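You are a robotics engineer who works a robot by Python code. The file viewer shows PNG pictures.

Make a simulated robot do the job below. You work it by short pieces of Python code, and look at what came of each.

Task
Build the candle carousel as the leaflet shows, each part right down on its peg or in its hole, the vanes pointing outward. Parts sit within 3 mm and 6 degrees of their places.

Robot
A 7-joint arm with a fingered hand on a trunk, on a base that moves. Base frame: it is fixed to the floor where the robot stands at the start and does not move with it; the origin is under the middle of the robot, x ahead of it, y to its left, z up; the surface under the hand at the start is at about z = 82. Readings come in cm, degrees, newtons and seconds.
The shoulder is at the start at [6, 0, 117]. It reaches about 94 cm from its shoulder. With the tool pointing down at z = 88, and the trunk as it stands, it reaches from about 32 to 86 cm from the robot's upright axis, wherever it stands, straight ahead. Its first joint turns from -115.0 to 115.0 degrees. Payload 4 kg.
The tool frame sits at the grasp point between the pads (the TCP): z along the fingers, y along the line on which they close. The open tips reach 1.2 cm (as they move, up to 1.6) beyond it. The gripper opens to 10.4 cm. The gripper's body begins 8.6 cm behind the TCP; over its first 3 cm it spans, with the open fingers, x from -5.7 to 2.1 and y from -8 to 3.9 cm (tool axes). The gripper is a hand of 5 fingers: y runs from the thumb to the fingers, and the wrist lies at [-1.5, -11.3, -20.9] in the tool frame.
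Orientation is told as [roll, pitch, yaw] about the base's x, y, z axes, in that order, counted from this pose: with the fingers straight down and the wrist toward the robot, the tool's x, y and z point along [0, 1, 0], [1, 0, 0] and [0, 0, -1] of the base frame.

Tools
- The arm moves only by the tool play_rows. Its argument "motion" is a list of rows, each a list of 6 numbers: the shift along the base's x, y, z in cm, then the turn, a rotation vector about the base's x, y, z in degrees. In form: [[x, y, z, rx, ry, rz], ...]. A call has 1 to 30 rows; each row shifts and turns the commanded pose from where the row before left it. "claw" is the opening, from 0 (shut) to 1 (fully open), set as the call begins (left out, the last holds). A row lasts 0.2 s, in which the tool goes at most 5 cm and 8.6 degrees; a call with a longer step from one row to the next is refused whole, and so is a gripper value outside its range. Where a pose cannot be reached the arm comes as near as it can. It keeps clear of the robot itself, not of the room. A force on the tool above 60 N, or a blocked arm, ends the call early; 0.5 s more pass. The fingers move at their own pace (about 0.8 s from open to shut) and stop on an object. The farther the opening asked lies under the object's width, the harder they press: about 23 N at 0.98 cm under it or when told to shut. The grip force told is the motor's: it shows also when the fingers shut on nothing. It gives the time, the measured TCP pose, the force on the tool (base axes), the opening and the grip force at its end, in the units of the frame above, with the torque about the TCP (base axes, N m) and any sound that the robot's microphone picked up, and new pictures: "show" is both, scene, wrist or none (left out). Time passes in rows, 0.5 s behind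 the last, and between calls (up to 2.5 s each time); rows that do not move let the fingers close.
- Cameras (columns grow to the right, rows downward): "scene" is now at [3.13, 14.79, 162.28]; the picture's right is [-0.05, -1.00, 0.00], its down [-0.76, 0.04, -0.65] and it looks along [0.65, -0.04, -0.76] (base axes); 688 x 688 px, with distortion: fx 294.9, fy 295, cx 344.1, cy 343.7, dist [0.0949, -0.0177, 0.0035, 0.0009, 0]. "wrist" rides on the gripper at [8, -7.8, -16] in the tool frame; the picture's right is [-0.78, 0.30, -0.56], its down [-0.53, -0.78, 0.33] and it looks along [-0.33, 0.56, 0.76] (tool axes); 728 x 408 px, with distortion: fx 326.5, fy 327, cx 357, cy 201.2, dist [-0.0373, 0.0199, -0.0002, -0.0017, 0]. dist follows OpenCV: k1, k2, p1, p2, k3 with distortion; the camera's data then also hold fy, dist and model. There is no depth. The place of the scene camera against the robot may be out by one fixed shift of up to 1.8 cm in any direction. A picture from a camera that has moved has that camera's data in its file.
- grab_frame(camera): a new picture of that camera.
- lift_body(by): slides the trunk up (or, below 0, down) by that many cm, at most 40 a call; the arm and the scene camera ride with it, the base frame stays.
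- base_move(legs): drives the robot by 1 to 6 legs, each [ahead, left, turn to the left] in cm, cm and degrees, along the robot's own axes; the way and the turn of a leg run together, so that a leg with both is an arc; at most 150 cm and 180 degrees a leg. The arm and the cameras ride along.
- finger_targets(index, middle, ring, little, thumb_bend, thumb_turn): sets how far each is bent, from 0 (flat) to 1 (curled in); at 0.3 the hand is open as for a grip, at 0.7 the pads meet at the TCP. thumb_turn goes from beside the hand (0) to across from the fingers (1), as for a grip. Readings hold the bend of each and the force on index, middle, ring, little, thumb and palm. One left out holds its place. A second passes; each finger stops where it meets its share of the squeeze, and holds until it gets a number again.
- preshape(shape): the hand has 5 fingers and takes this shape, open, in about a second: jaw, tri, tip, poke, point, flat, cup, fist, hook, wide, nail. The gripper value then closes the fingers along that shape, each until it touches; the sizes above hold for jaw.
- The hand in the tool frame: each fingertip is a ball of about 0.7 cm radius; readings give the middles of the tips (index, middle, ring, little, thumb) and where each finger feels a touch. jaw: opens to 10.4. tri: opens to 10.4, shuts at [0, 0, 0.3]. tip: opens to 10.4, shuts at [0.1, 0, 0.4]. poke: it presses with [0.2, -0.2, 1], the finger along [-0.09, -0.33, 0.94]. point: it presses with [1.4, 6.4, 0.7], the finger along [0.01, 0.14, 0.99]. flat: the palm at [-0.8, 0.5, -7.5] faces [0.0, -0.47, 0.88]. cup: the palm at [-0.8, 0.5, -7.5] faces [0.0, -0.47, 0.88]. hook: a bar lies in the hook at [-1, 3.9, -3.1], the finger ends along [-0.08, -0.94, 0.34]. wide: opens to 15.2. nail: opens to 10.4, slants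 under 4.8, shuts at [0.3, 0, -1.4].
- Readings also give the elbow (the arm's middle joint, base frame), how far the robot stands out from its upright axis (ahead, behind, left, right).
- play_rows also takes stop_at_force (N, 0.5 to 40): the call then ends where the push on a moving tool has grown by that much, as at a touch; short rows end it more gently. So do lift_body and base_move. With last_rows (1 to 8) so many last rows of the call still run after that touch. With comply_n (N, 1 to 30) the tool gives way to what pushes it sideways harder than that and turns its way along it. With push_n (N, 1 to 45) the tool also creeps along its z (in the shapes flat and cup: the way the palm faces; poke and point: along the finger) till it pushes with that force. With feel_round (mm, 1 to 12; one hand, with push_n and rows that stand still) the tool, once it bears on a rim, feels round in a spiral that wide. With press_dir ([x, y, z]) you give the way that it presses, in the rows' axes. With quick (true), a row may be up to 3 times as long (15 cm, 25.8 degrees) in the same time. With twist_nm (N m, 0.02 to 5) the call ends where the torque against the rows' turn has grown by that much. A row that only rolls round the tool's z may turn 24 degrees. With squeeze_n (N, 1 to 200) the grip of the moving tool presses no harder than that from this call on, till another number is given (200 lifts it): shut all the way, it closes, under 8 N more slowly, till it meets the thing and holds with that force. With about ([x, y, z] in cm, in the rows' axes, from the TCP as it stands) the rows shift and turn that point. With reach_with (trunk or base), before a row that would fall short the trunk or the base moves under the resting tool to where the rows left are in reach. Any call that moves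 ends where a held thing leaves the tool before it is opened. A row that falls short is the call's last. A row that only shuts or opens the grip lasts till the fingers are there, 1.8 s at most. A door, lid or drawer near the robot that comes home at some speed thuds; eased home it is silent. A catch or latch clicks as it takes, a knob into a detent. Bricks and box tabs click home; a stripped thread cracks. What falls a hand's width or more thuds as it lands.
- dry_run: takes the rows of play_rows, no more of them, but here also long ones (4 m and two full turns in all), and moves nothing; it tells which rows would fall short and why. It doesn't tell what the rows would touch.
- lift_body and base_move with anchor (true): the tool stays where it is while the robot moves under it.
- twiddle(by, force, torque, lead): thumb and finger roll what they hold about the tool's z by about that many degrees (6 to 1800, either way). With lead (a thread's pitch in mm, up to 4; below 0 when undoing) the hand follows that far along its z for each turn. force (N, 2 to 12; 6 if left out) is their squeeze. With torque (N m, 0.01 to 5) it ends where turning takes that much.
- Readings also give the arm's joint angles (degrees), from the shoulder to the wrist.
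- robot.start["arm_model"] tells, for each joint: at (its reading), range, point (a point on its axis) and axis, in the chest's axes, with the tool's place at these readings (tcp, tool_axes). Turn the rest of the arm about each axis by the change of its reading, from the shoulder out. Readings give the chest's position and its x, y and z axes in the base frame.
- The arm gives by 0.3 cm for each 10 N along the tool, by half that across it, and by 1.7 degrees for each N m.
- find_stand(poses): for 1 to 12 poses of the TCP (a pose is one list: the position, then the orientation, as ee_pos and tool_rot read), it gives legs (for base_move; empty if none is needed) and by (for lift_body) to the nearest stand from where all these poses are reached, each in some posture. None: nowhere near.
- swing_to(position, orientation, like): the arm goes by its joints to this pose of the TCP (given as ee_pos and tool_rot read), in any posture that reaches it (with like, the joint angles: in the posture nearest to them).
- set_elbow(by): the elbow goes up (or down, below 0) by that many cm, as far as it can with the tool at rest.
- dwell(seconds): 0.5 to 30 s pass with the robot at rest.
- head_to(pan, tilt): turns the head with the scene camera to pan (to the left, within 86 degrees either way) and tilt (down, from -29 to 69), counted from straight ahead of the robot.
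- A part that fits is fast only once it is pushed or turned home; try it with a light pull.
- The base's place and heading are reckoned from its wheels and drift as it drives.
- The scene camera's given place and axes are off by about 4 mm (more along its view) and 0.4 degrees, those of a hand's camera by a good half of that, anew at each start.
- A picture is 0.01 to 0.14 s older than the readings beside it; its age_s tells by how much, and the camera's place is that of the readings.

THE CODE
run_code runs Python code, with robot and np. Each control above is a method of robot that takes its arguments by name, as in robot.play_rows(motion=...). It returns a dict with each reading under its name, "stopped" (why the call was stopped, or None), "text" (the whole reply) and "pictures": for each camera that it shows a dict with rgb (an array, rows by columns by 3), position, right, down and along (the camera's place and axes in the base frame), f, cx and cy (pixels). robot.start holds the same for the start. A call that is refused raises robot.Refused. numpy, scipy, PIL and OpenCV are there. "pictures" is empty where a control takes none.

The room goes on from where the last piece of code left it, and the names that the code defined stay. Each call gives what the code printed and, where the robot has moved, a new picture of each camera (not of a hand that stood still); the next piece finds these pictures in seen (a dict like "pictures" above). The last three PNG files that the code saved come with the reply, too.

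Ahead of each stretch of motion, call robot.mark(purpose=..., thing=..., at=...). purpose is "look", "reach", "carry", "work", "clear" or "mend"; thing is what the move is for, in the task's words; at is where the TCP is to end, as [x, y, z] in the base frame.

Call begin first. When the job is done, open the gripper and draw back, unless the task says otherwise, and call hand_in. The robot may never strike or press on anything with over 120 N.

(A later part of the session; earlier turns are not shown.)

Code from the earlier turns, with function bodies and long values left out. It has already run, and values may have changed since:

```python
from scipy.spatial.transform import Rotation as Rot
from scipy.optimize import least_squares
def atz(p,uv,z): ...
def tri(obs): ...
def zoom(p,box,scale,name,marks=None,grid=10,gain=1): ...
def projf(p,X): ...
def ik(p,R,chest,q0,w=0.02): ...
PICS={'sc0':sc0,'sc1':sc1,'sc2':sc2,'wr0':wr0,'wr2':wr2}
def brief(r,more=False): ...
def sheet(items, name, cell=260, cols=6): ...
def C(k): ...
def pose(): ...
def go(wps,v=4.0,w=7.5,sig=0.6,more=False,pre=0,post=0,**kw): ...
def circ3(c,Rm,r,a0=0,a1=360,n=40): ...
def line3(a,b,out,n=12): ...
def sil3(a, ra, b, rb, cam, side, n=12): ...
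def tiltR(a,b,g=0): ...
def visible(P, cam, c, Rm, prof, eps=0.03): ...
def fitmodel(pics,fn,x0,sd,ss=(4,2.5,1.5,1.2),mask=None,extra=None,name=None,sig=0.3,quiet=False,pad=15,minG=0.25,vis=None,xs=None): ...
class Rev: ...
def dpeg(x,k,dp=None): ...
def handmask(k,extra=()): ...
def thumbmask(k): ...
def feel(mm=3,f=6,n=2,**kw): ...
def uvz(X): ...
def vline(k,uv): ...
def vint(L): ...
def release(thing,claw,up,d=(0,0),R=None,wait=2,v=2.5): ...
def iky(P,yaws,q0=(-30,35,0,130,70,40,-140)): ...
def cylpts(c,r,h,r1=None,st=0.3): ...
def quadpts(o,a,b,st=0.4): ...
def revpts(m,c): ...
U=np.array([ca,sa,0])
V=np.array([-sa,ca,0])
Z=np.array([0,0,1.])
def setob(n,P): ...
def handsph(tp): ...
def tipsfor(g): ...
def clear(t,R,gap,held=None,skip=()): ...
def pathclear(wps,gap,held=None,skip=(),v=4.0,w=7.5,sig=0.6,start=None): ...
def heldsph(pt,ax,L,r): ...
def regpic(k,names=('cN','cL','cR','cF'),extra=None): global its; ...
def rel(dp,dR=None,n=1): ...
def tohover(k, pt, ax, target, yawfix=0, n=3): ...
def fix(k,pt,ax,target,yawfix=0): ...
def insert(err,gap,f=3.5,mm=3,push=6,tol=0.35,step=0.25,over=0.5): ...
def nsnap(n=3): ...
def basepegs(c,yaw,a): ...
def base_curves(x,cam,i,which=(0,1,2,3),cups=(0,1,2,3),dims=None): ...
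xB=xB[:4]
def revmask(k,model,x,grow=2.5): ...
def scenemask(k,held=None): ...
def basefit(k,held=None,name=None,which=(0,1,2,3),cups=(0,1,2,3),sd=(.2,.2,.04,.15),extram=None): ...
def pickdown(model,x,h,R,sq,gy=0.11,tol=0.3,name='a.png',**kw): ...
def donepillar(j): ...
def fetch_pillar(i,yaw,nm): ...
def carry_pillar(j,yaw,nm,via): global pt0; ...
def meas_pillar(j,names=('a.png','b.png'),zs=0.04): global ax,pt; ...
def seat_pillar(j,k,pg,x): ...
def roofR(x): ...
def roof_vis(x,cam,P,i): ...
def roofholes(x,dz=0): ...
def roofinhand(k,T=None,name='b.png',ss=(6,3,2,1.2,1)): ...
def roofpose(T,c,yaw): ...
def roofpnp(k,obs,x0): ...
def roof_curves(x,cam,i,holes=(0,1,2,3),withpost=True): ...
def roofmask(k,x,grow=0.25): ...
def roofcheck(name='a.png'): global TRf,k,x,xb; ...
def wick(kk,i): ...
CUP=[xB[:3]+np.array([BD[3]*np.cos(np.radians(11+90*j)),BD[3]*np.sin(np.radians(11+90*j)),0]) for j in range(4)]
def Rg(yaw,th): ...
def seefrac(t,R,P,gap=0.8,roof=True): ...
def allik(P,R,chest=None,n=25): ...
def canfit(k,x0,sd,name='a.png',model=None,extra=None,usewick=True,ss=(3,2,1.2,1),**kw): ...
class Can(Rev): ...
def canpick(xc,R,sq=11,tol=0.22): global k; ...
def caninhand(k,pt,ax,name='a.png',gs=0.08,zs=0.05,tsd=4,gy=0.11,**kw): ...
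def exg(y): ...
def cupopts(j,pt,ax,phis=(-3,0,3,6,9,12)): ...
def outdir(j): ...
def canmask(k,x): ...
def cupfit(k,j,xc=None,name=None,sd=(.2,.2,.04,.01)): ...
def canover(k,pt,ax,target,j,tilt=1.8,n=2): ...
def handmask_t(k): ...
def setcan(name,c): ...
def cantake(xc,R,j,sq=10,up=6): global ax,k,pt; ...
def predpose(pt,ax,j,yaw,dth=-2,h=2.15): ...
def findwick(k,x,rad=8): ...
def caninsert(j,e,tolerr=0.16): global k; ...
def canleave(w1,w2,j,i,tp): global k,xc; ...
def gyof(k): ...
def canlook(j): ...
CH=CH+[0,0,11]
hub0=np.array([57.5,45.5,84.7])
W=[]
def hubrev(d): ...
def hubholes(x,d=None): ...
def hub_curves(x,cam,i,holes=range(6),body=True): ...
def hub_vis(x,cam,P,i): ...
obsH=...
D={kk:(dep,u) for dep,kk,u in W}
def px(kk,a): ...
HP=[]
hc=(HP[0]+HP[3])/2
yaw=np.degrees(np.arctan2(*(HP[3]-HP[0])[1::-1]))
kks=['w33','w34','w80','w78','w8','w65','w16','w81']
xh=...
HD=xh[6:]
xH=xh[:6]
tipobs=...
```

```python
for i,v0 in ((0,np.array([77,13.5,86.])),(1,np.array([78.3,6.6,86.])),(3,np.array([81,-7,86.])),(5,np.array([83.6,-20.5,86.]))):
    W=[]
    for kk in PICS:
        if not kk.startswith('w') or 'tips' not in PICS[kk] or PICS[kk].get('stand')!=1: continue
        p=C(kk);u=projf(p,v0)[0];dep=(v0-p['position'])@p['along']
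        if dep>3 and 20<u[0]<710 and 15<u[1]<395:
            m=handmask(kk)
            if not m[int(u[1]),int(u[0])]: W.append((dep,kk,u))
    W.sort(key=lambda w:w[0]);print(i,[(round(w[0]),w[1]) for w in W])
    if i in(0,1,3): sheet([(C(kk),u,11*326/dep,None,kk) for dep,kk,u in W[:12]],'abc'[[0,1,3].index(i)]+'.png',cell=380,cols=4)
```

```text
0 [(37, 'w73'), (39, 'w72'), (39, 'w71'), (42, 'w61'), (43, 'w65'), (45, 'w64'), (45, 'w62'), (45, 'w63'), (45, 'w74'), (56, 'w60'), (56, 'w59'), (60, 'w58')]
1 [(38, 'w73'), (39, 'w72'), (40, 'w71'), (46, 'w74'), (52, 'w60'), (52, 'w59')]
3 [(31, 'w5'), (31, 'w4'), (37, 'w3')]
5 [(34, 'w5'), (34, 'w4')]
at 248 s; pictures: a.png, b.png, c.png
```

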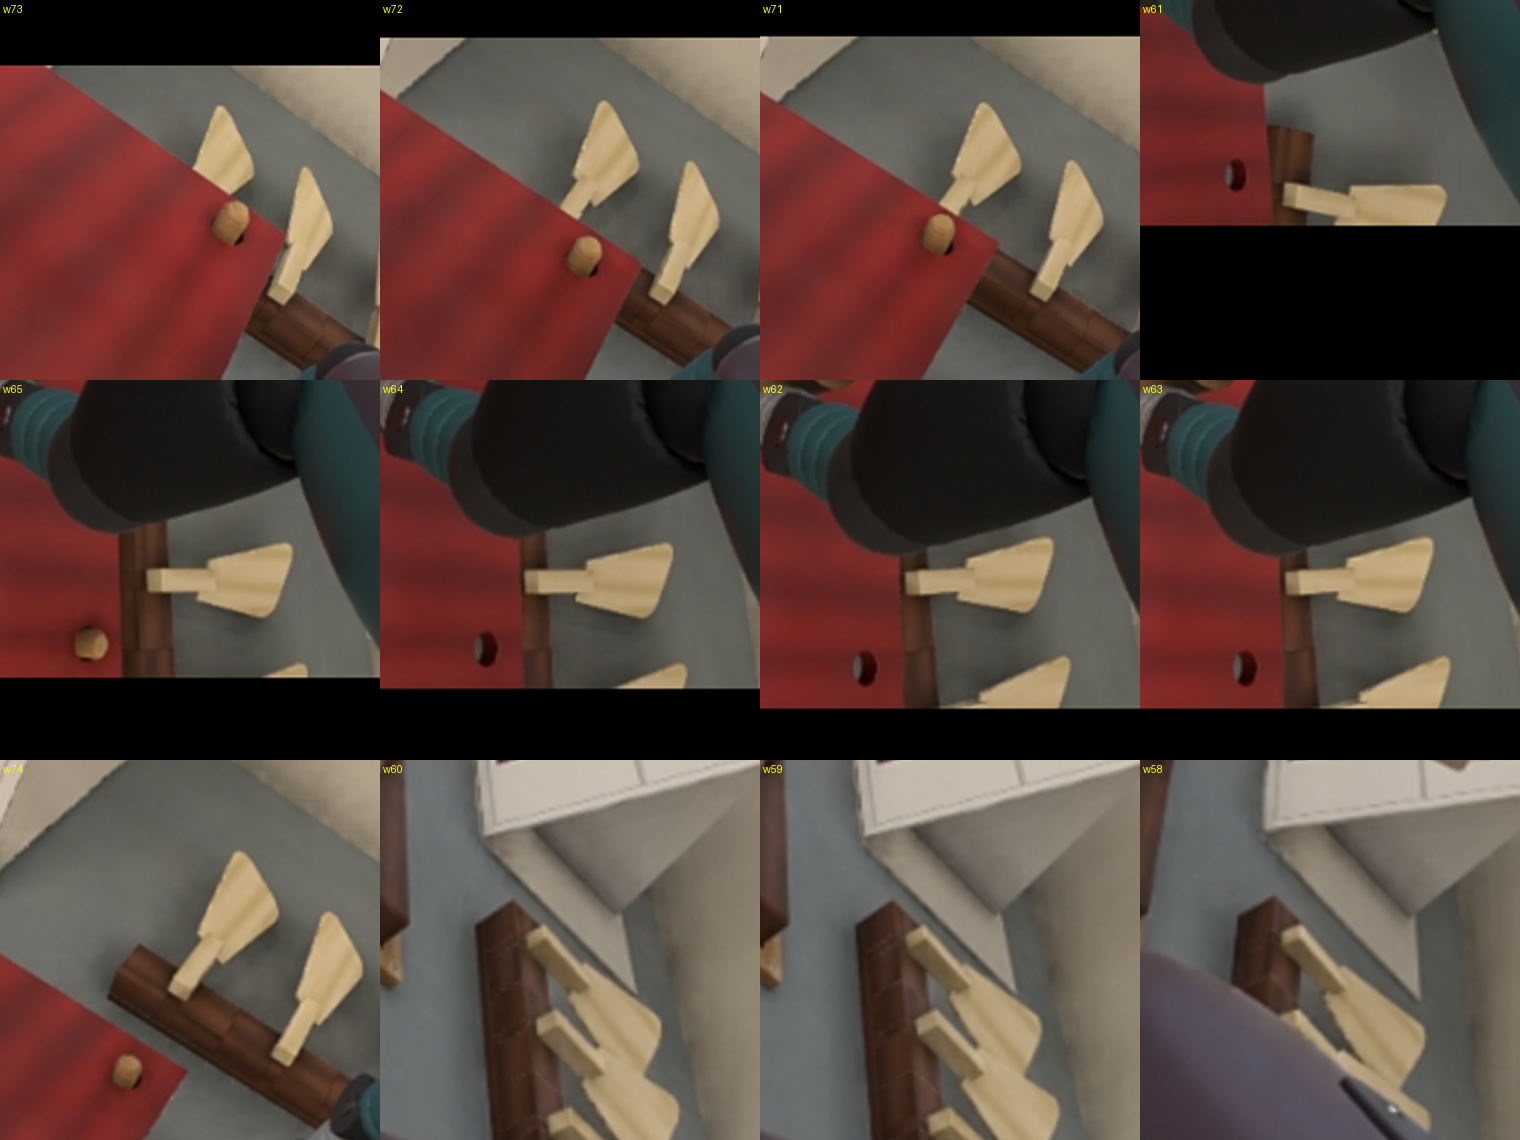

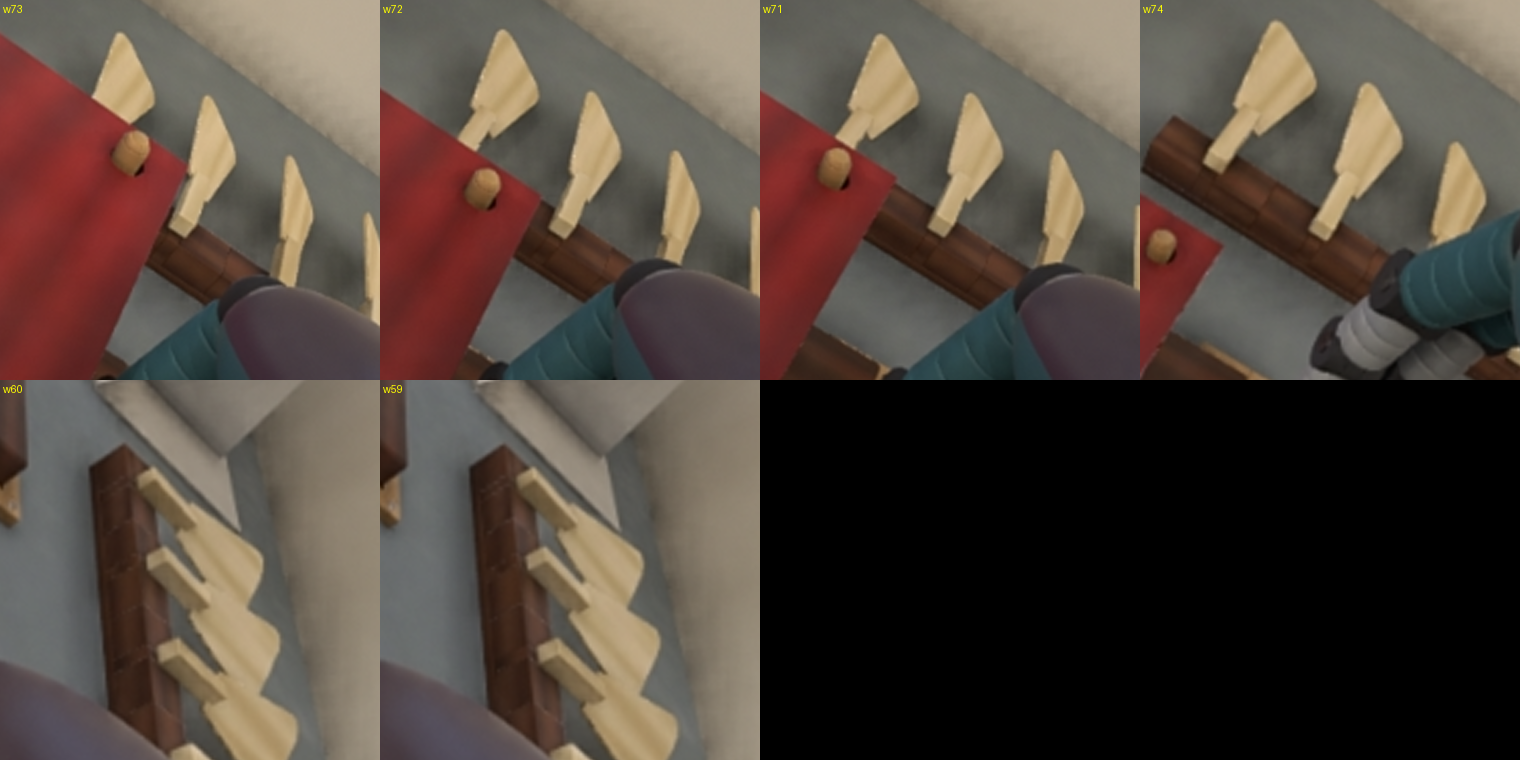

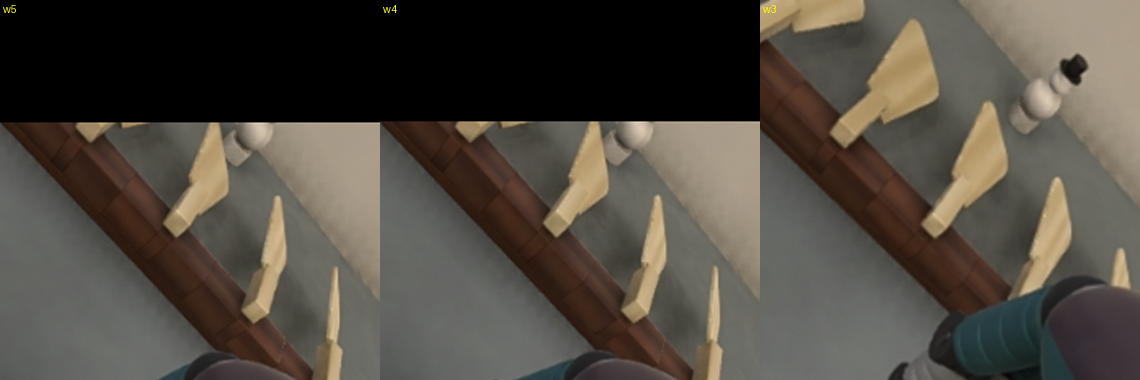

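```python
zoom(PICS['w74'],(270,40,420,170),8,'a.png')
zoom(PICS['w3'],(250,0,450,150),7,'b.png')
zoom(PICS['w80'],(540,180,728,300),7,'c.png')
```

```text
at 248 s; pictures: a.png, b.png, c.png
```

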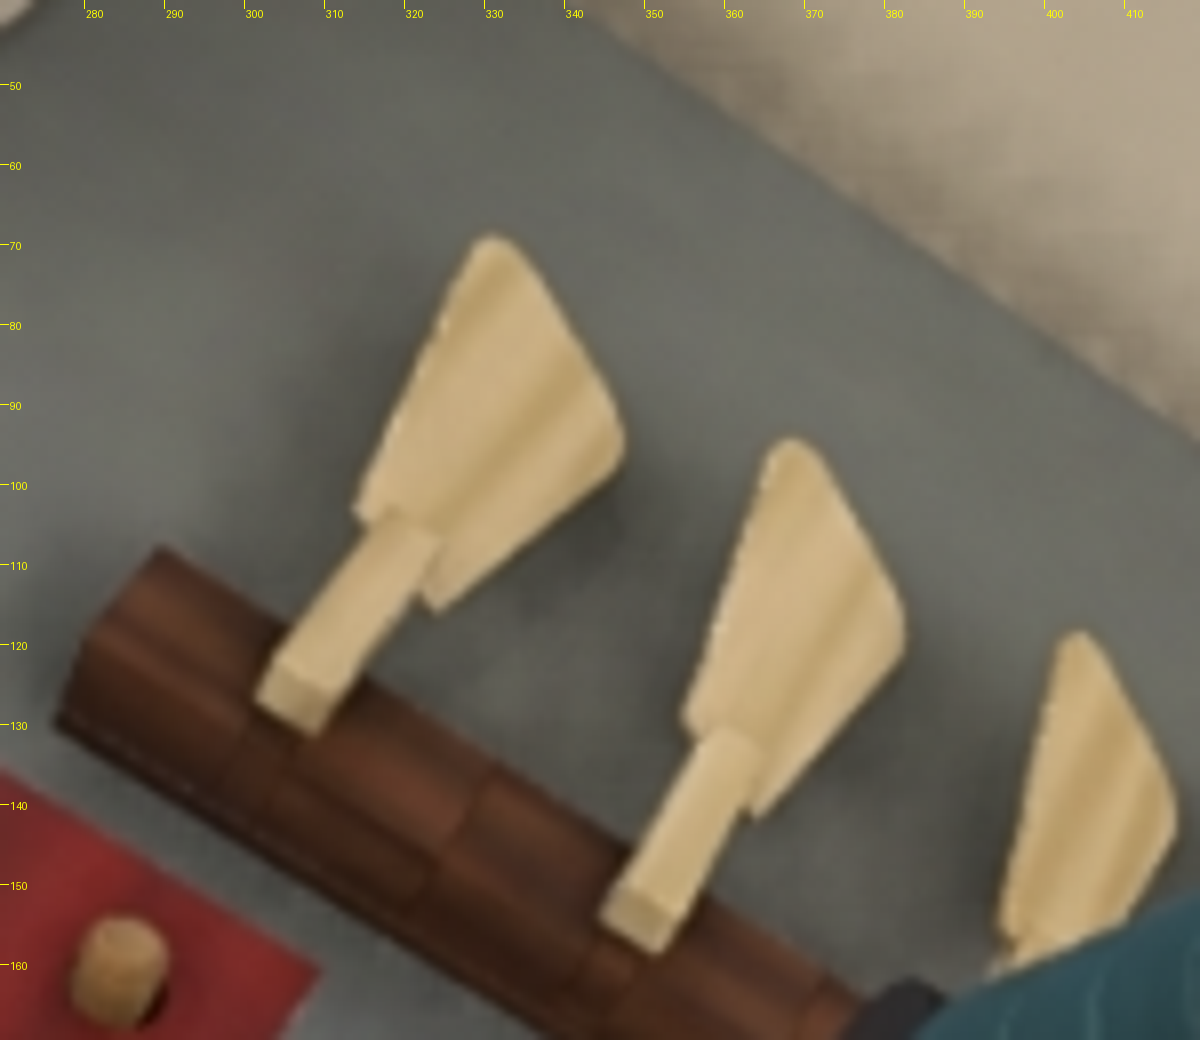

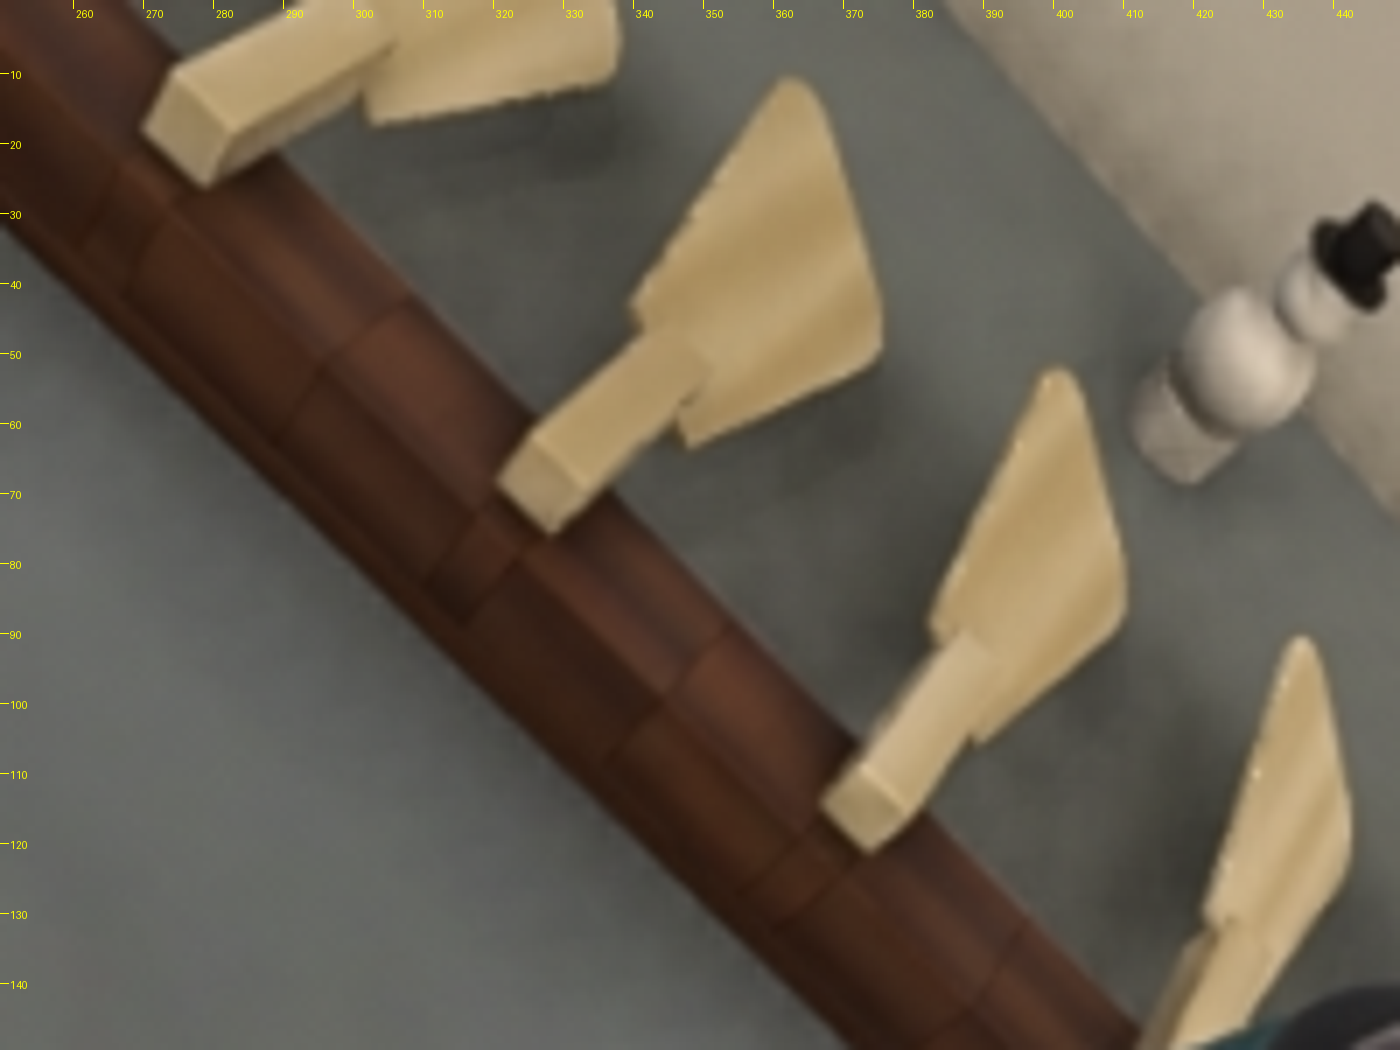

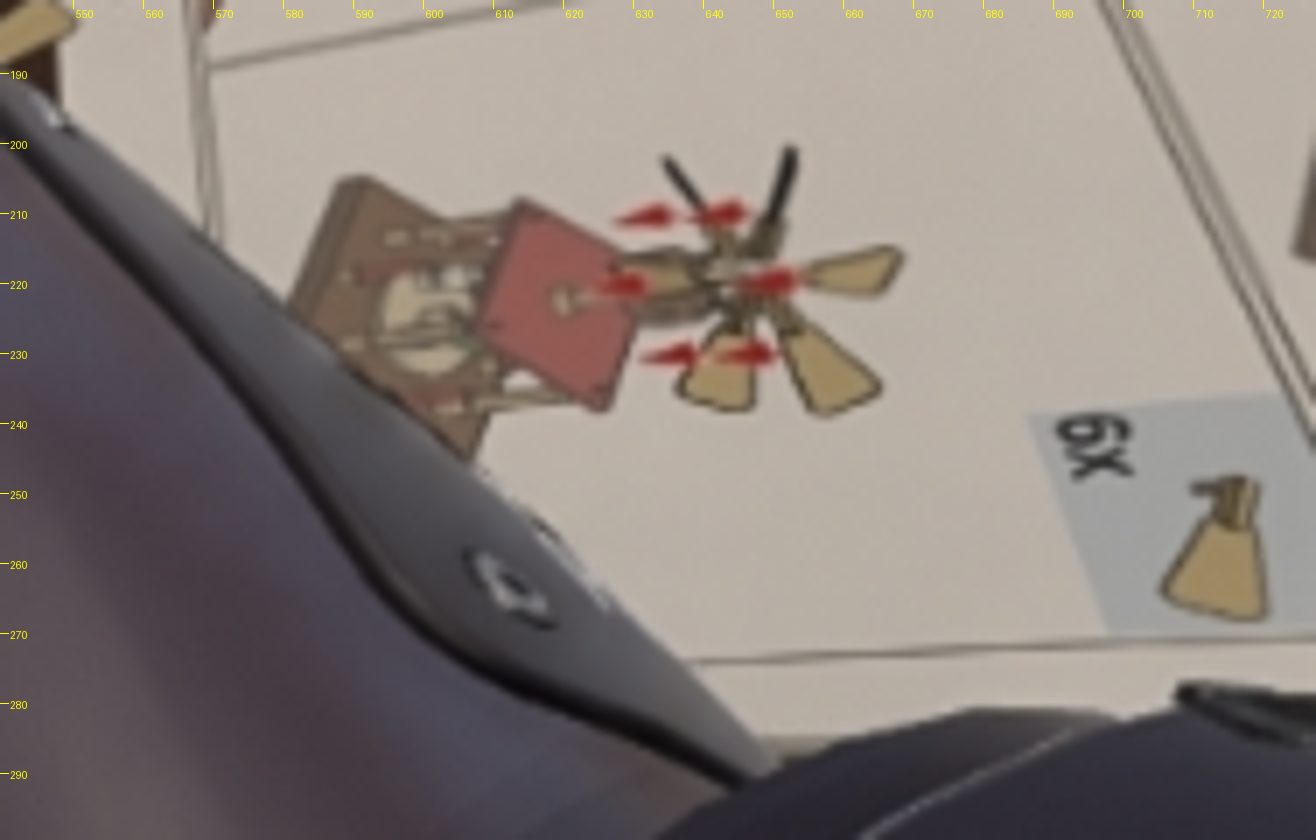

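```python
for kk in('w60','w65','w4'):
    p=C(kk);print(kk,[np.round(projf(p,np.array([74,13.3,86])-7*V*i)[0]).tolist() for i in range(6)],np.round(p['position'],1))
zoom(PICS['w60'],(470,150,620,300),7,'a.png')
zoom(PICS['w65'],(385,335,485,408),12,'b.png')
zoom(PICS['w4'],(280,0,440,130),8,'c.png')
```

```text
w60 [[523.0, 73.0], [526.0, 102.0], [531.0, 135.0], [536.0, 173.0], [542.0, 218.0], [548.0, 271.0]] [ 47.6 -43.3 104.4]
w65 [[405.0, 357.0], [408.0, 421.0], [412.0, 497.0], [417.0, 592.0], [426.0, 725.0], [-1000.0, -1000.0]] [ 41.1   6.1 117.8]
w4 [[228.0, -164.0], [301.0, -80.0], [364.0, -10.0], [420.0, 52.0], [470.0, 109.0], [514.0, 159.0]] [ 49.3 -10.4 100.6]
at 248 s; pictures: a.png, b.png, c.png
```

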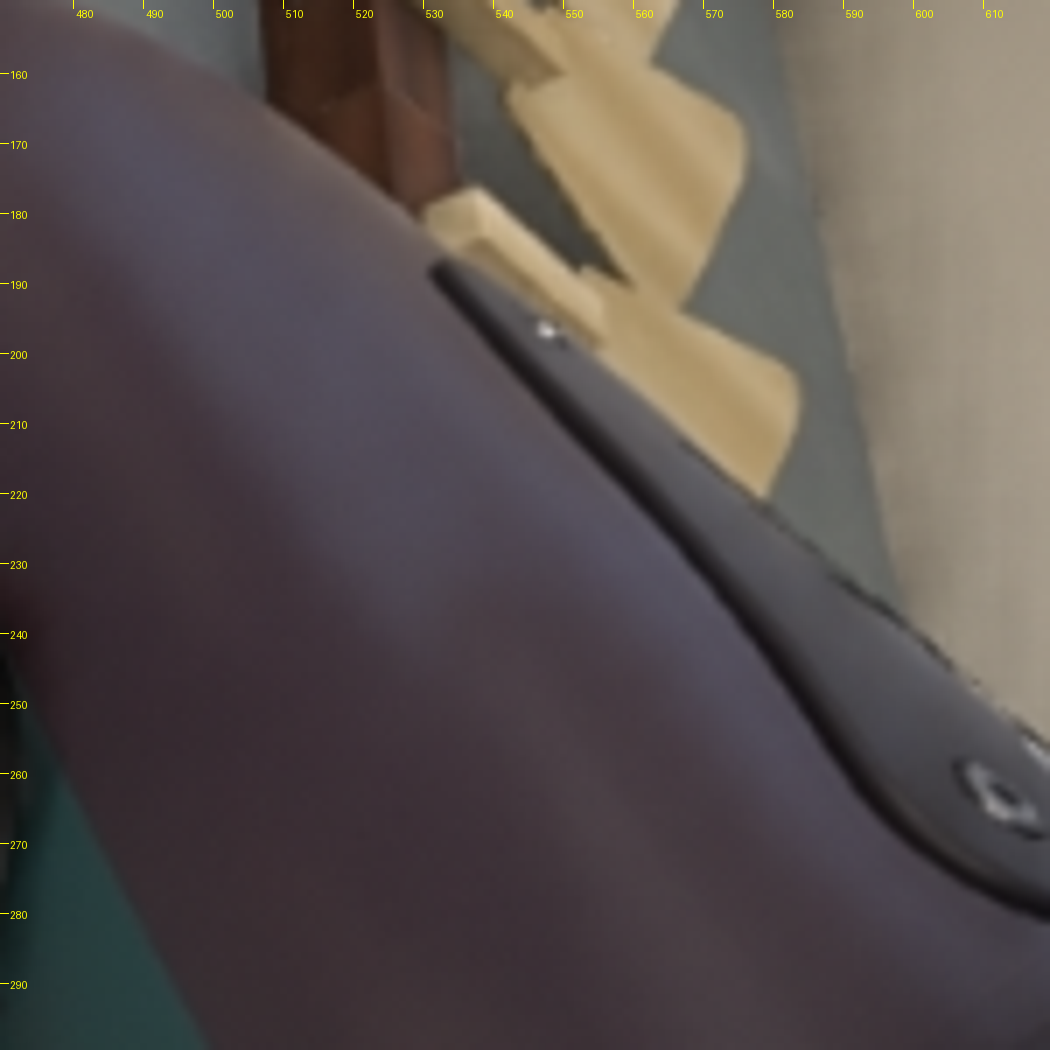

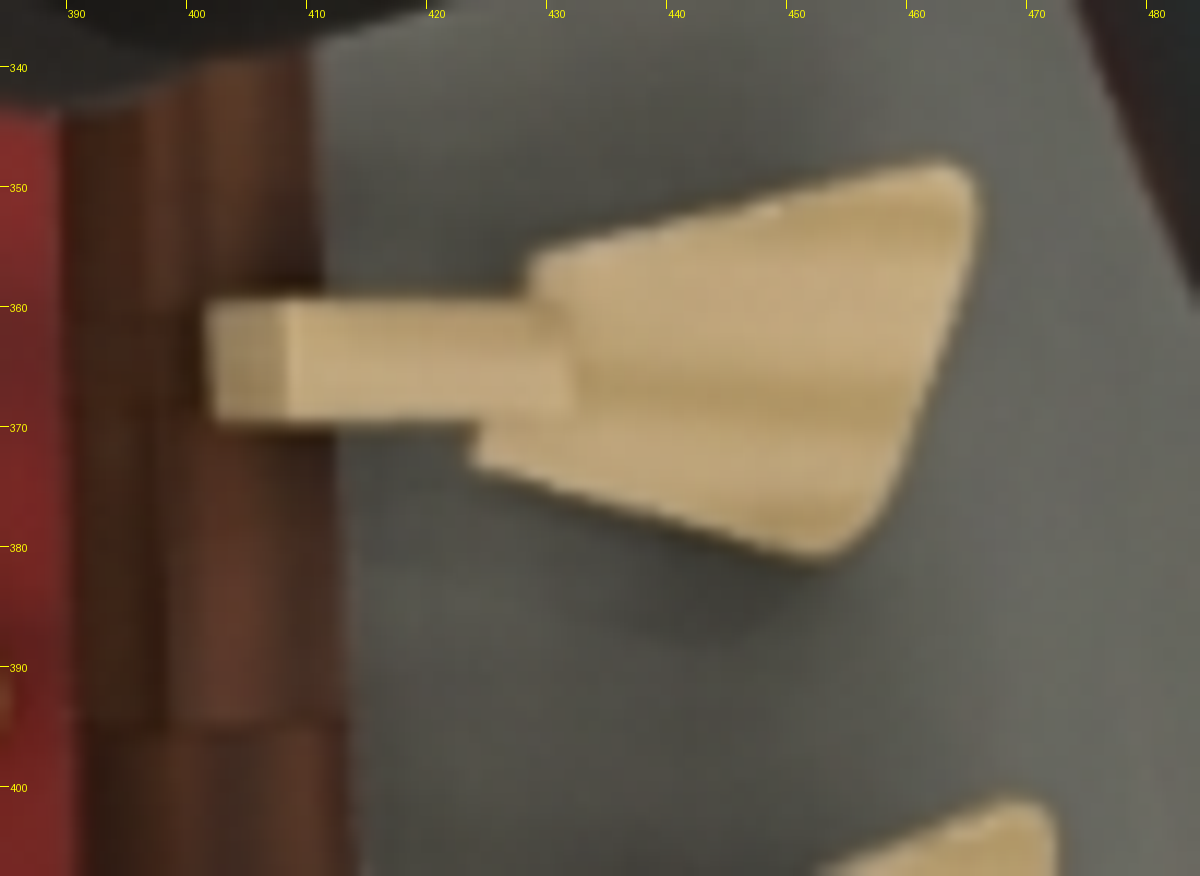

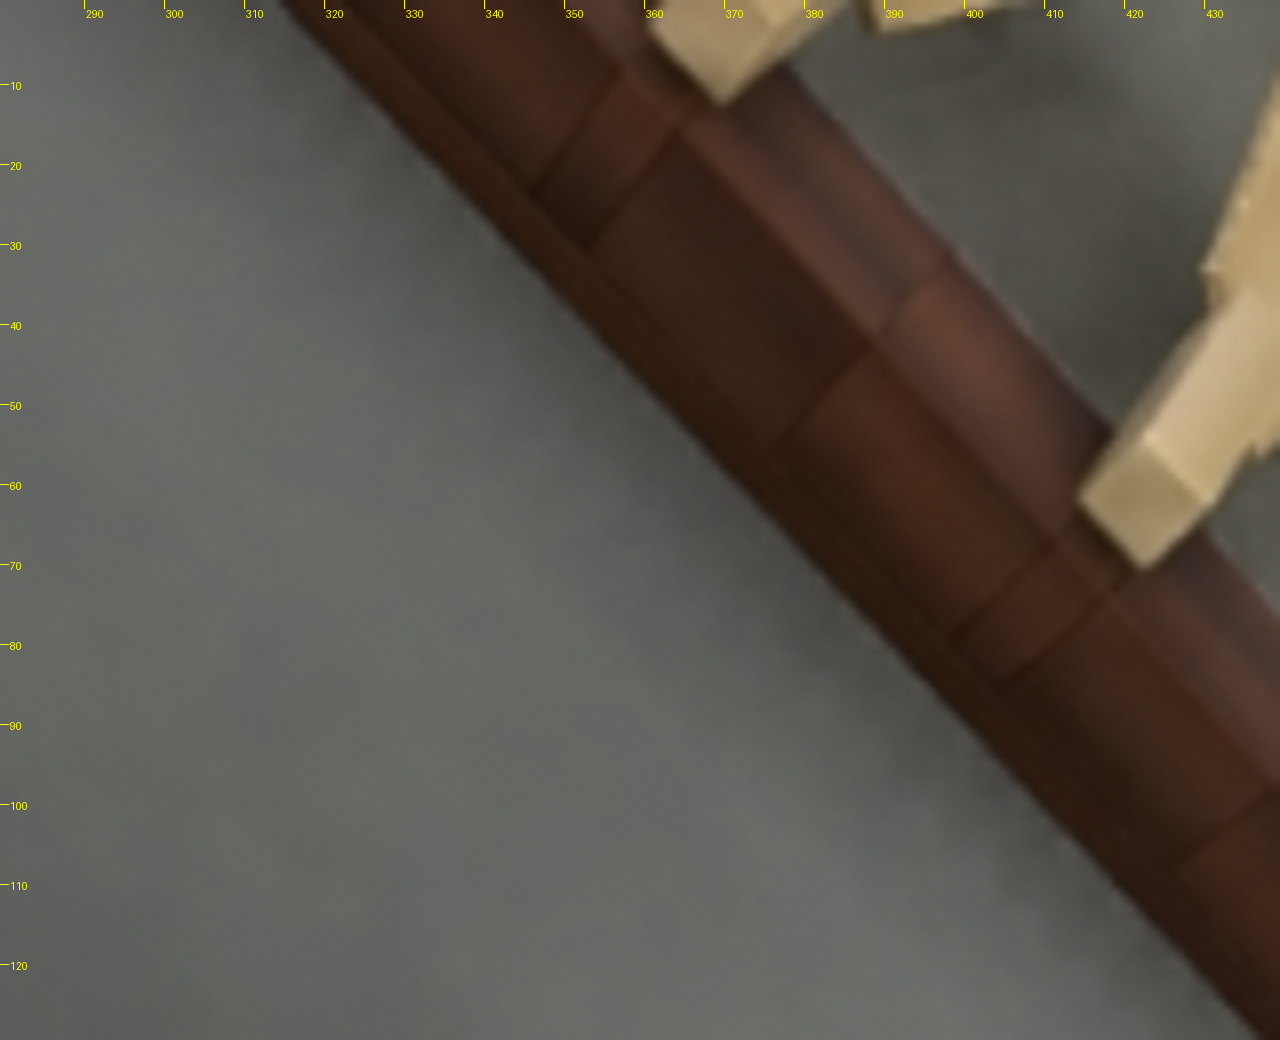

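```python
def vpts(d):
    w,h,L,Lr,Lb,b0,b1,be,zc=d[:9];c,s=np.cos(np.radians(be)),np.sin(np.radians(be))
    return dict(BL=[0,w/2,0],BR=[0,-w/2,0],TL=[0,w/2,h],TR=[0,-w/2,h],OL=[L,w/2,h],OR=[L,-w/2,h],RL=[Lr,b0*c,zc+b0*s],RR=[Lr,-b0*c,zc-b0*s],PL=[Lb,b1*c,zc+b1*s],PR=[Lb,-b1*c,zc-b1*s])
O=[('w74',(270,40,8),0,dict(BL=(256,697),BR=(315,738),TL=(272,658),TR=(333,700),OL=(385,512),OR=(442,545),RL=(355,512),RR=(437,612),PL=(490,222),PR=(634,450))),
('w74',(270,40,8),1,dict(BL=(600,912),BR=(657,955),TL=(620,878),TR=(678,920),OL=(708,725),OR=(762,760),RL=(682,718),RR=(757,820),PL=(785,424),PR=(914,640))),
('w3',(250,0,7),1,dict(BL=(141,128),BR=(205,188),TL=(175,70),TR=(235,128),RR=(372,125))),
('w3',(250,0,7),2,dict(BL=(497,482),BR=(551,535),TL=(532,438),TR=(586,490),OR=(706,370),RL=(630,303),RR=(690,448),PL=(797,60),PR=(889,355))),
('w3',(250,0,7),3,dict(BL=(821,805),BR=(870,853),TL=(860,765),TR=(908,812),RL=(930,625),RR=(978,745),PL=(1057,350),PR=(1133,612))),
('w65',(385,335,12),0,dict(BL=(206,302),BR=(217,421),TL=(288,299),TR=(293,422),OL=(568,298),OR=(578,418),RL=(530,255),RR=(470,462),PL=(992,148),PR=(860,578))),
('w4',(280,0,8),3,dict(BL=(1078,497),BR=(1143,572),TL=(1146,436),TR=(1212,505))),('w4',(280,0,8),2,dict(BL=(648,30),BR=(722,105)))]
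cams=['w74','w3','w65','w4']
def fr(y):
    P=vpts(y[5:14]);r=[];Rm=Rot.from_euler('z',y[3],degrees=True).as_matrix()
    for kk,(u0,v0,s),i,o in O:
        off=y[14+3*cams.index(kk):17+3*cams.index(kk)]
        for n,a in o.items():
            X=y[:3]-Rm[:,1]*y[4]*i+Rm@P[n]+off;r+=list((projf(C(kk),X)[0]-(np.array([u0,v0])+np.array(a)/s-0.5))*(0.4 if n[0] in 'PO' else 1))
    return np.r_[r,y[14:]/0.1*0.4]
o_=least_squares(fr,np.r_[74,13.3,85,11,7, 1.4,1.2,4.7,4.5,12,1.4,3,35,0.6,np.zeros(12)],loss='soft_l1',f_scale=0.5)
y=o_.x;print(np.round(y[:14],2),np.round(y[14:],2),np.sqrt(np.mean(o_.fun**2)))
VD=y[5:14].copy();RACK=y[:5].copy()
VAN=[np.r_[y[:3]-Rot.from_euler('z',y[3],degrees=True).as_matrix()[:,1]*y[4]*i,0,0,y[3]] for i in range(6)];print(np.round(VAN,2))
```

```text
[74.7  12.48 84.77 10.98  6.98  1.14  1.12  4.54  4.39 12.39  1.2   2.68 27.64  0.36] [ 0.06 -0.15 -0.   -0.06  0.05 -0.02  0.03  0.05  0.07 -0.02  0.   -0.04] 0.28354095664611767
[[ 74.7   12.48  84.77   0.     0.    10.98]
 [ 76.03   5.63  84.77   0.     0.    10.98]
 [ 77.36  -1.22  84.77   0.     0.    10.98]
 [ 78.69  -8.07  84.77   0.     0.    10.98]
 [ 80.02 -14.92  84.77   0.     0.    10.98]
 [ 81.35 -21.77  84.77   0.     0.    10.98]]
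at 248 s; pictures: none, as the robot has not moved
```

```python
p=C('w65')
for a in [(150,200),(310,200),(165,600),(335,600)]:
    X=atz(p,np.array([385,335])+np.array(a)/12-0.5,84.77);print('rack X',round((X-VAN[0][:3])@U,2),end=' ')
p=C('w74')
for a in [(82,638),(162,546),(440,852),(497,763)]:
    X=atz(p,np.array([270,40])+np.array(a)/8-0.5,84.77);print('rack X',round((X-VAN[0][:3])@U,2),end=' ')
print()
CEN=np.r_[xB[:2],0]
def dirv(a): return np.array([np.cos(np.radians(a)),np.sin(np.radians(a)),0])
def scan(ch,th=0,z=109,verbose=True):
    for sgn,rg in ((1,range(101,402,20)),(-1,range(101,-80,-20))):
        q=np.array([-20,10,0,110,60,45,-100.]);out=[]
        for yw in rg:
            R=Rg(yw,th);t=CEN+dirv(yw-90)*5.15+Z*z
            q,e=ik(t,R,ch,q);out.append('%d:%s%s'%(yw,np.round(q[[2,3,4,5,6]]).astype(int).tolist(),'' if e<0.05 else '!%.1f'%e))
        print(' '.join(out))
for d in ([0,0,0],[0,0,-11],[3,-5,-5]):
    print('== chest shift',d);scan(CH+d)
    for th in (0,-6):
      for i in (0,3,4,5):
        R=Rg(101,th);t=VAN[i][:3]+U*2.7+Z*1.0;q,e=ik(t,R,CH+d,np.array([0,70,0,50,40,60,-100.]));print('  pick',th,i,np.round(q).astype(int).tolist(),round(e,1))
```

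```text
rack X -0.75 rack X 1.81 rack X -0.77 rack X 1.85 rack X -0.93 rack X 1.9 rack X -0.68 rack X 1.86 
== chest shift [0, 0, 0]
101:[0, 113, 56, 45, -124] 121:[0, 105, 46, 56, -129] 141:[0, 98, 38, 65, -136] 161:[0, 93, 30, 73, -144] 181:[0, 90, 22, 79, -153] 201:[0, 90, 13, 82, -164] 221:[11, 93, -1, 82, -169] 241:[33, 98, -21, 84, -169] 261:[54, 105, -41, 89, -169] 281:[76, 113, -63, 104, -169] 301:[82, 125, -77, 112, -169]!3.6 321:[79, 137, -86, 112, -169]!8.3 341:[-67, 136, -161, -12, -127]!2.1 361:[-63, 141, -143, 2, -169] 381:[-47, 141, -161, 11, -169]!3.4 401:[-46, 142, -161, 19, -169]!10.8
101:[0, 113, 56, 45, -124] 81:[0, 121, 70, 34, -122] 61:[0, 129, 92, 23, -126] 41:[0, 136, 136, 14, -150] 21:[-44, 141, 161, 12, -143] 1:[-65, 141, 161, 2, -112] -19:[-45, 137, 127, -24, -57] -39:[-2, 130, 129, -49, -39] -59:[0, 122, 143, -59, -32] -79:[2, 113, 154, -68, -23]
  pick 0 0 [-12, 84, 0, 53, 48, 54, -121] 0.0
  pick 0 3 [8, 89, 0, 40, 37, 70, -128] 0.0
  pick 0 4 [14, 96, 0, 25, 34, 79, -127] 0.0
  pick 0 5 [19, 105, 3, 5, 29, 89, -125] 1.1
  pick -6 0 [-12, 81, 0, 60, 54, 48, -132] 0.0
  pick -6 3 [8, 85, 0, 48, 42, 63, -137] 0.0
  pick -6 4 [14, 90, 0, 37, 38, 70, -136] 0.0
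  pick -6 5 [20, 101, 0, 14, 34, 83, -132] 0.0
== chest shift [0, 0, -11]
101:[0, 109, 45, 57, -107] 121:[0, 101, 40, 68, -117] 141:[0, 94, 35, 78, -126] 161:[0, 89, 28, 86, -137] 181:[0, 87, 21, 92, -148] 201:[0, 87, 13, 96, -160] 221:[12, 89, 1, 97, -169] 241:[45, 94, -19, 99, -169] 261:[72, 101, -38, 106, -169] 281:[89, 112, -52, 112, -169]!2.2 301:[94, 125, -61, 112, -169]!7.0 321:[95, 137, -69, 112, -169]!11.7 341:[91, 149, -77, 112, -169]!15.9 361:[74, 149, -87, 112, -169]!20.6 381:[-74, 132, -161, -9, -169]!7.3 401:[-65, 135, -161, 3, -169]!13.9
101:[0, 109, 45, 57, -107] 81:[0, 117, 49, 44, -96] 61:[0, 125, 49, 31, -79] 41:[0, 131, 32, 18, -44] 21:[6, 135, -26, 17, 36] 1:[16, 135, -47, 32, 80] -19:[15, 132, -48, 50, 105] -39:[7, 125, -41, 65, 122] -59:[0, 118, -32, 76, 136] -79:[0, 109, -23, 84, 148]
  pick 0 0 [-12, 69, 0, 62, 45, 58, -117] 0.0
  pick 0 3 [8, 74, 0, 51, 37, 73, -125] 0.0
  pick 0 4 [14, 79, 0, 40, 34, 80, -126] 0.0
  pick 0 5 [19, 88, 0, 21, 32, 91, -125] 0.0
  pick -6 0 [-12, 66, 0, 69, 50, 51, -126] 0.0
  pick -6 3 [8, 71, 0, 58, 41, 66, -133] 0.0
  pick -6 4 [14, 75, 0, 49, 37, 73, -134] 0.0
  pick -6 5 [20, 82, 0, 34, 34, 82, -133] 0.0
== chest shift [3, -5, -5]
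101:[0, 113, 54, 45, -111] 121:[0, 104, 46, 57, -119] 141:[0, 97, 39, 67, -127] 161:[0, 91, 32, 76, -136] 181:[0, 87, 25, 84, -146] 201:[0, 86, 17, 88, -157] 221:[0, 87, 8, 90, -169] 241:[27, 92, -12, 91, -169] 261:[53, 98, -33, 95, -169] 281:[76, 106, -53, 106, -169] 301:[86, 118, -66, 112, -169]!3.5 321:[87, 131, -75, 112, -169]!8.3 341:[82, 143, -85, 112, -169]!12.8 361:[-67, 134, -161, -9, -150]!4.5 381:[-66, 137, -161, -2, -169]!1.4 401:[-57, 137, -161, 6, -169]!8.6
101:[0, 113, 54, 45, -111] 81:[0, 121, 63, 32, -104] 61:[0, 129, 73, 18, -96] 41:[0, 135, 70, 2, -72] 21:[0, 137, 102, -16, -80] 1:[0, 136, 114, -34, -67] -19:[5, 130, 126, -49, -55] -39:[5, 123, 138, -62, -44] -59:[5, 115, 149, -72, -33] -79:[2, 106, 160, -80, -23]
  pick 0 0 [-17, 74, 0, 63, 51, 51, -120] 0.0
  pick 0 3 [3, 76, 0, 59, 41, 63, -129] 0.0
  pick 0 4 [10, 79, 0, 51, 37, 69, -130] 0.0
  pick 0 5 [15, 84, 0, 40, 34, 77, -131] 0.0
  pick -6 0 [-18, 72, 0, 69, 57, 44, -130] 0.0
  pick -6 3 [4, 73, 0, 65, 46, 57, -138] 0.0
  pick -6 4 [10, 76, 0, 58, 42, 63, -139] 0.0
  pick -6 5 [16, 81, 0, 48, 38, 70, -139] 0.0
at 248 s; pictures: none, as the robot has not moved
```

```python
knob=Rev(lambda d:[('f',2.6,d[0],d[1],d[0],0,0),('f',d[1],d[0],d[2],d[3],0,0)],[1.05,4.2,5.45,0.25],pol=0,ch='g')
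kks=['w8','w16','w80','w31','w17','w25']
xk=knob.fit([C(kk) for kk in kks],np.r_[xH[:3],0,0],[.1,.1,.001,.01,.01],dsd=[.05,.4,.1,.1],mask=[handmask(kk) for kk in kks],name='a.png',ss=(2.5,1.5,1.2));print(knob.d)
HD[2:6]=knob.d
setob('hub',np.r_[cylpts(xH[:3],HD[0],HD[1]),cylpts(xH[:3],1.05,HD[3]),cylpts(xH[:3]+Z*HD[3],1.05,HD[4]-HD[3],0.25)])
t,R=pose();o=outdir(2)
w1=[(t+o*1.2+Z*1.0,R,1.2),(t+o*3.0+Z*3.6,R,2.2),(t+o*3.6+V*5+Z*4.5,R,2.8)]
RH=Rg(135,0);GPH=np.array([0,0.08,0.38]);tH=xH[:3]+Z*3.25-RH@GPH
w2=[(np.array([37,25,99.]),Rg(258,14),3.5),(np.array([43,36,102.]),Rg(200,8),4.5),(tH+Z*15.5,RH,4.5)]
rows=pathclear(w1+w2,3.3)
for y in (120,135,150):
    q,e=ik(tH,Rg(y,0),CH-[0,0,11],np.array([-50,60,0,70,40,60,-110.]));print(y,np.round(q),round(e,2),{a:round(b,1) for a,b in clear(tH,Rg(y,0),4.2).items() if b<8})
```

```text
fit [59.38, 46.99, 82.05, 0.0, 0.0, 1.05, 4.24, 5.43, 0.22] 
  +- [0.02, 0.05, 0.0, 0.01, 0.01, 0.01, 0.05, 0.08, 0.06] n 159 med 0.19
[1.05 4.24 5.43 0.22]
rows 27 clear {'P2': (2.2, 0), 'P1': (3.38, 7), 'roof': (1.49, 0), 'cN': (0.62, 0)}
every row is in reach

120 [-48.  78.  -0.  42.  44.  56. -96.] 0.0 {'leaflet': np.float64(7.6), 'hub': np.float64(0.4), 'table': np.float64(2.5)}
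135 [ -48.   86.   -0.   25.   39.   71. -101.] 0.0 {'leaflet': np.float64(7.1), 'hub': np.float64(0.4), 'table': np.float64(2.5)}
150 [ -48.   96.    4.    5.   33.   87. -106.] 1.01 {'leaflet': np.float64(6.5), 'hub': np.float64(0.4), 'table': np.float64(2.5)}
at 248 s; pictures: scene, wrist, a.png
```

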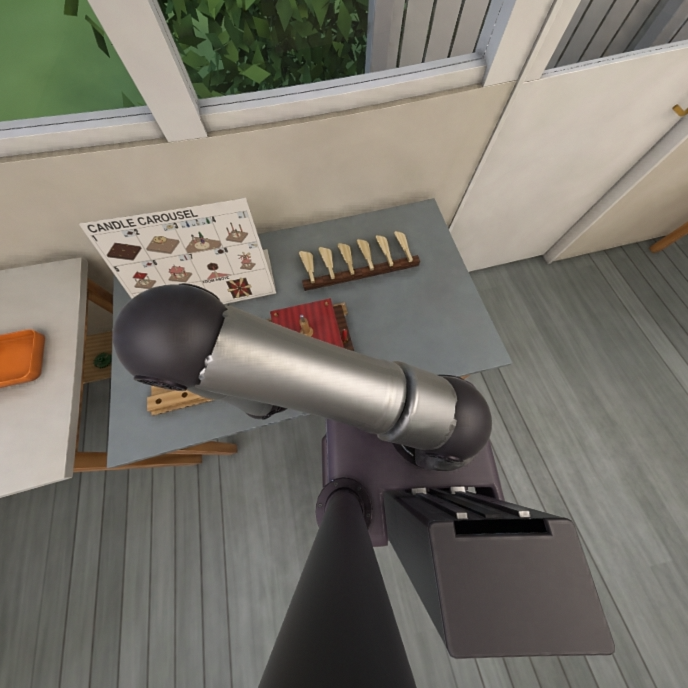

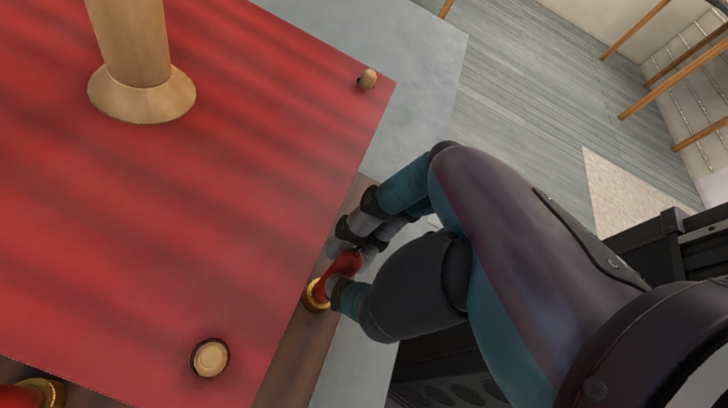

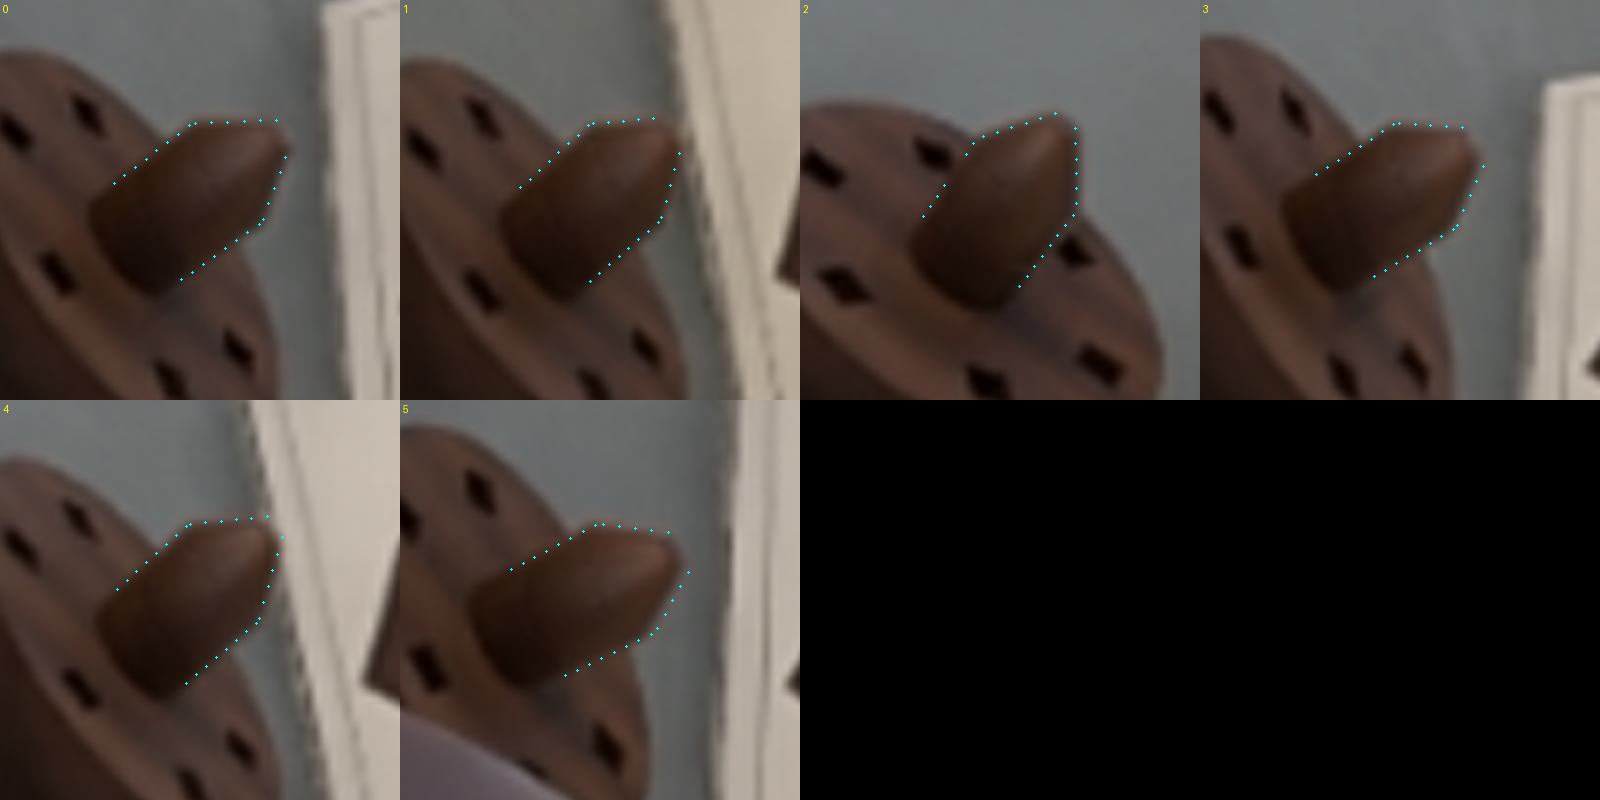

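```python
RH=Rg(105,0);tH=xH[:3]+Z*3.25-RH@GPH
w2=[(np.array([37,25,99.]),Rg(252,14),3.5),(np.array([44,37,102.]),Rg(185,8),4.5),(tH+Z*15.0,RH,4.5)]
rows=pathclear(w1+w2,3.3)
canleave(w1,None,2,None,None)
robot.mark(purpose="reach",thing="hub",at=tH.round(1).tolist())
r=go(w2,claw=0.42,w=8.2)
if not r['stopped']:
    last=robot.lift_body(by=-11);brief(last);CH=CH-[0,0,11];print(last['chest position'],pose()[0])
    k=nsnap()
    xh=fitmodel([C(k)],hub_curves,xH,[.3,.3,.1,.3,.3,2],mask=[handmask(k)],vis=hub_vis,name='b.png',ss=(5,3,1.5,1.2));print(xh-xH)
```

```text
rows 31 clear {'P2': (2.2, 0), 'P1': (3.53, 8), 'roof': (1.49, 0), 'cN': (0.62, 0)}
every row is in reach

time_s 252.0 | stopped None | ee_pos [35.31, 15.41, 95.52] | tool_rot [15.7, -3.0, -77.4] | wrist_force [-0.4, 0.3, 0.1] | moment [0.01, -0.02, -0.01] | finger_gap 3.45 | grasp_force 0.0 | finger forces [0.0, 0.0, 0.0, 0.0, 0.0, 0.1] | joint angles [-78.9, 54.2, 7.3, 113.3, -36.2, 56.1, -160.2]
   > joints allow a turn about the tool's z of: [150.0, -80.0]
   true [35.55 15.41 95.5 ] [ 15.72  -2.93 -77.44]
pic w99
wick [309.46 194.04] 46.1
fit [40.29, 11.47, 84.75, -0.59, -0.02] 
  +- [0.04, 0.11, 0.17, 0.92, 0.35] n 66 med 0.19
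   extra res [-0.5 -0.4]
[0.07 0.05 0.1 ]
time_s 258.1 | stopped None | ee_pos [59.58, 47.01, 100.8] | tool_rot [0.2, -0.1, 105.3] | wrist_force [-1.3, 0.3, -0.6] | moment [0.02, -0.01, -0.01] | finger_gap 4.27 | grasp_force 0.0 | finger forces [0.1, 0.1, 0.0, 0.0, 0.0, 0.1] | joint angles [-46.4, 68.7, 4.1, 54.8, 41.7, 43.3, -85.7]
   > joints allow a turn about the tool's z of: [150.0, -30.0]
   true [ 59.61  46.82 100.79] [  0.22  -0.18 105.24]
time_s 260.0 | stopped None | ee_pos [59.58, 46.85, 89.93] | tool_rot [0.3, -0.1, 104.9] | wrist_force [-0.1, 0.6, -0.8] | moment [0.03, 0.04, -0.02] | finger_gap 4.27 | grasp_force 0.0 | finger forces [0.1, 0.1, 0.0, 0.0, 0.0, 0.0] | joint angles [-47.0, 68.3, 2.9, 55.0, 43.0, 43.4, -85.7]
[17.02, -9.89, 117.22] [59.59 46.68 89.82]
fit [59.44, 46.75, 82.16, -0.1, 0.16, 2.89] 
  +- [0.01, 0.02, 0.03, 0.22, 0.23, 0.14] n 161 med 0.19
[ 0.03 -0.24  0.11 -0.1   0.16 -0.43]
at 260 s; pictures: scene, wrist, a.png, c.png, b.png
```

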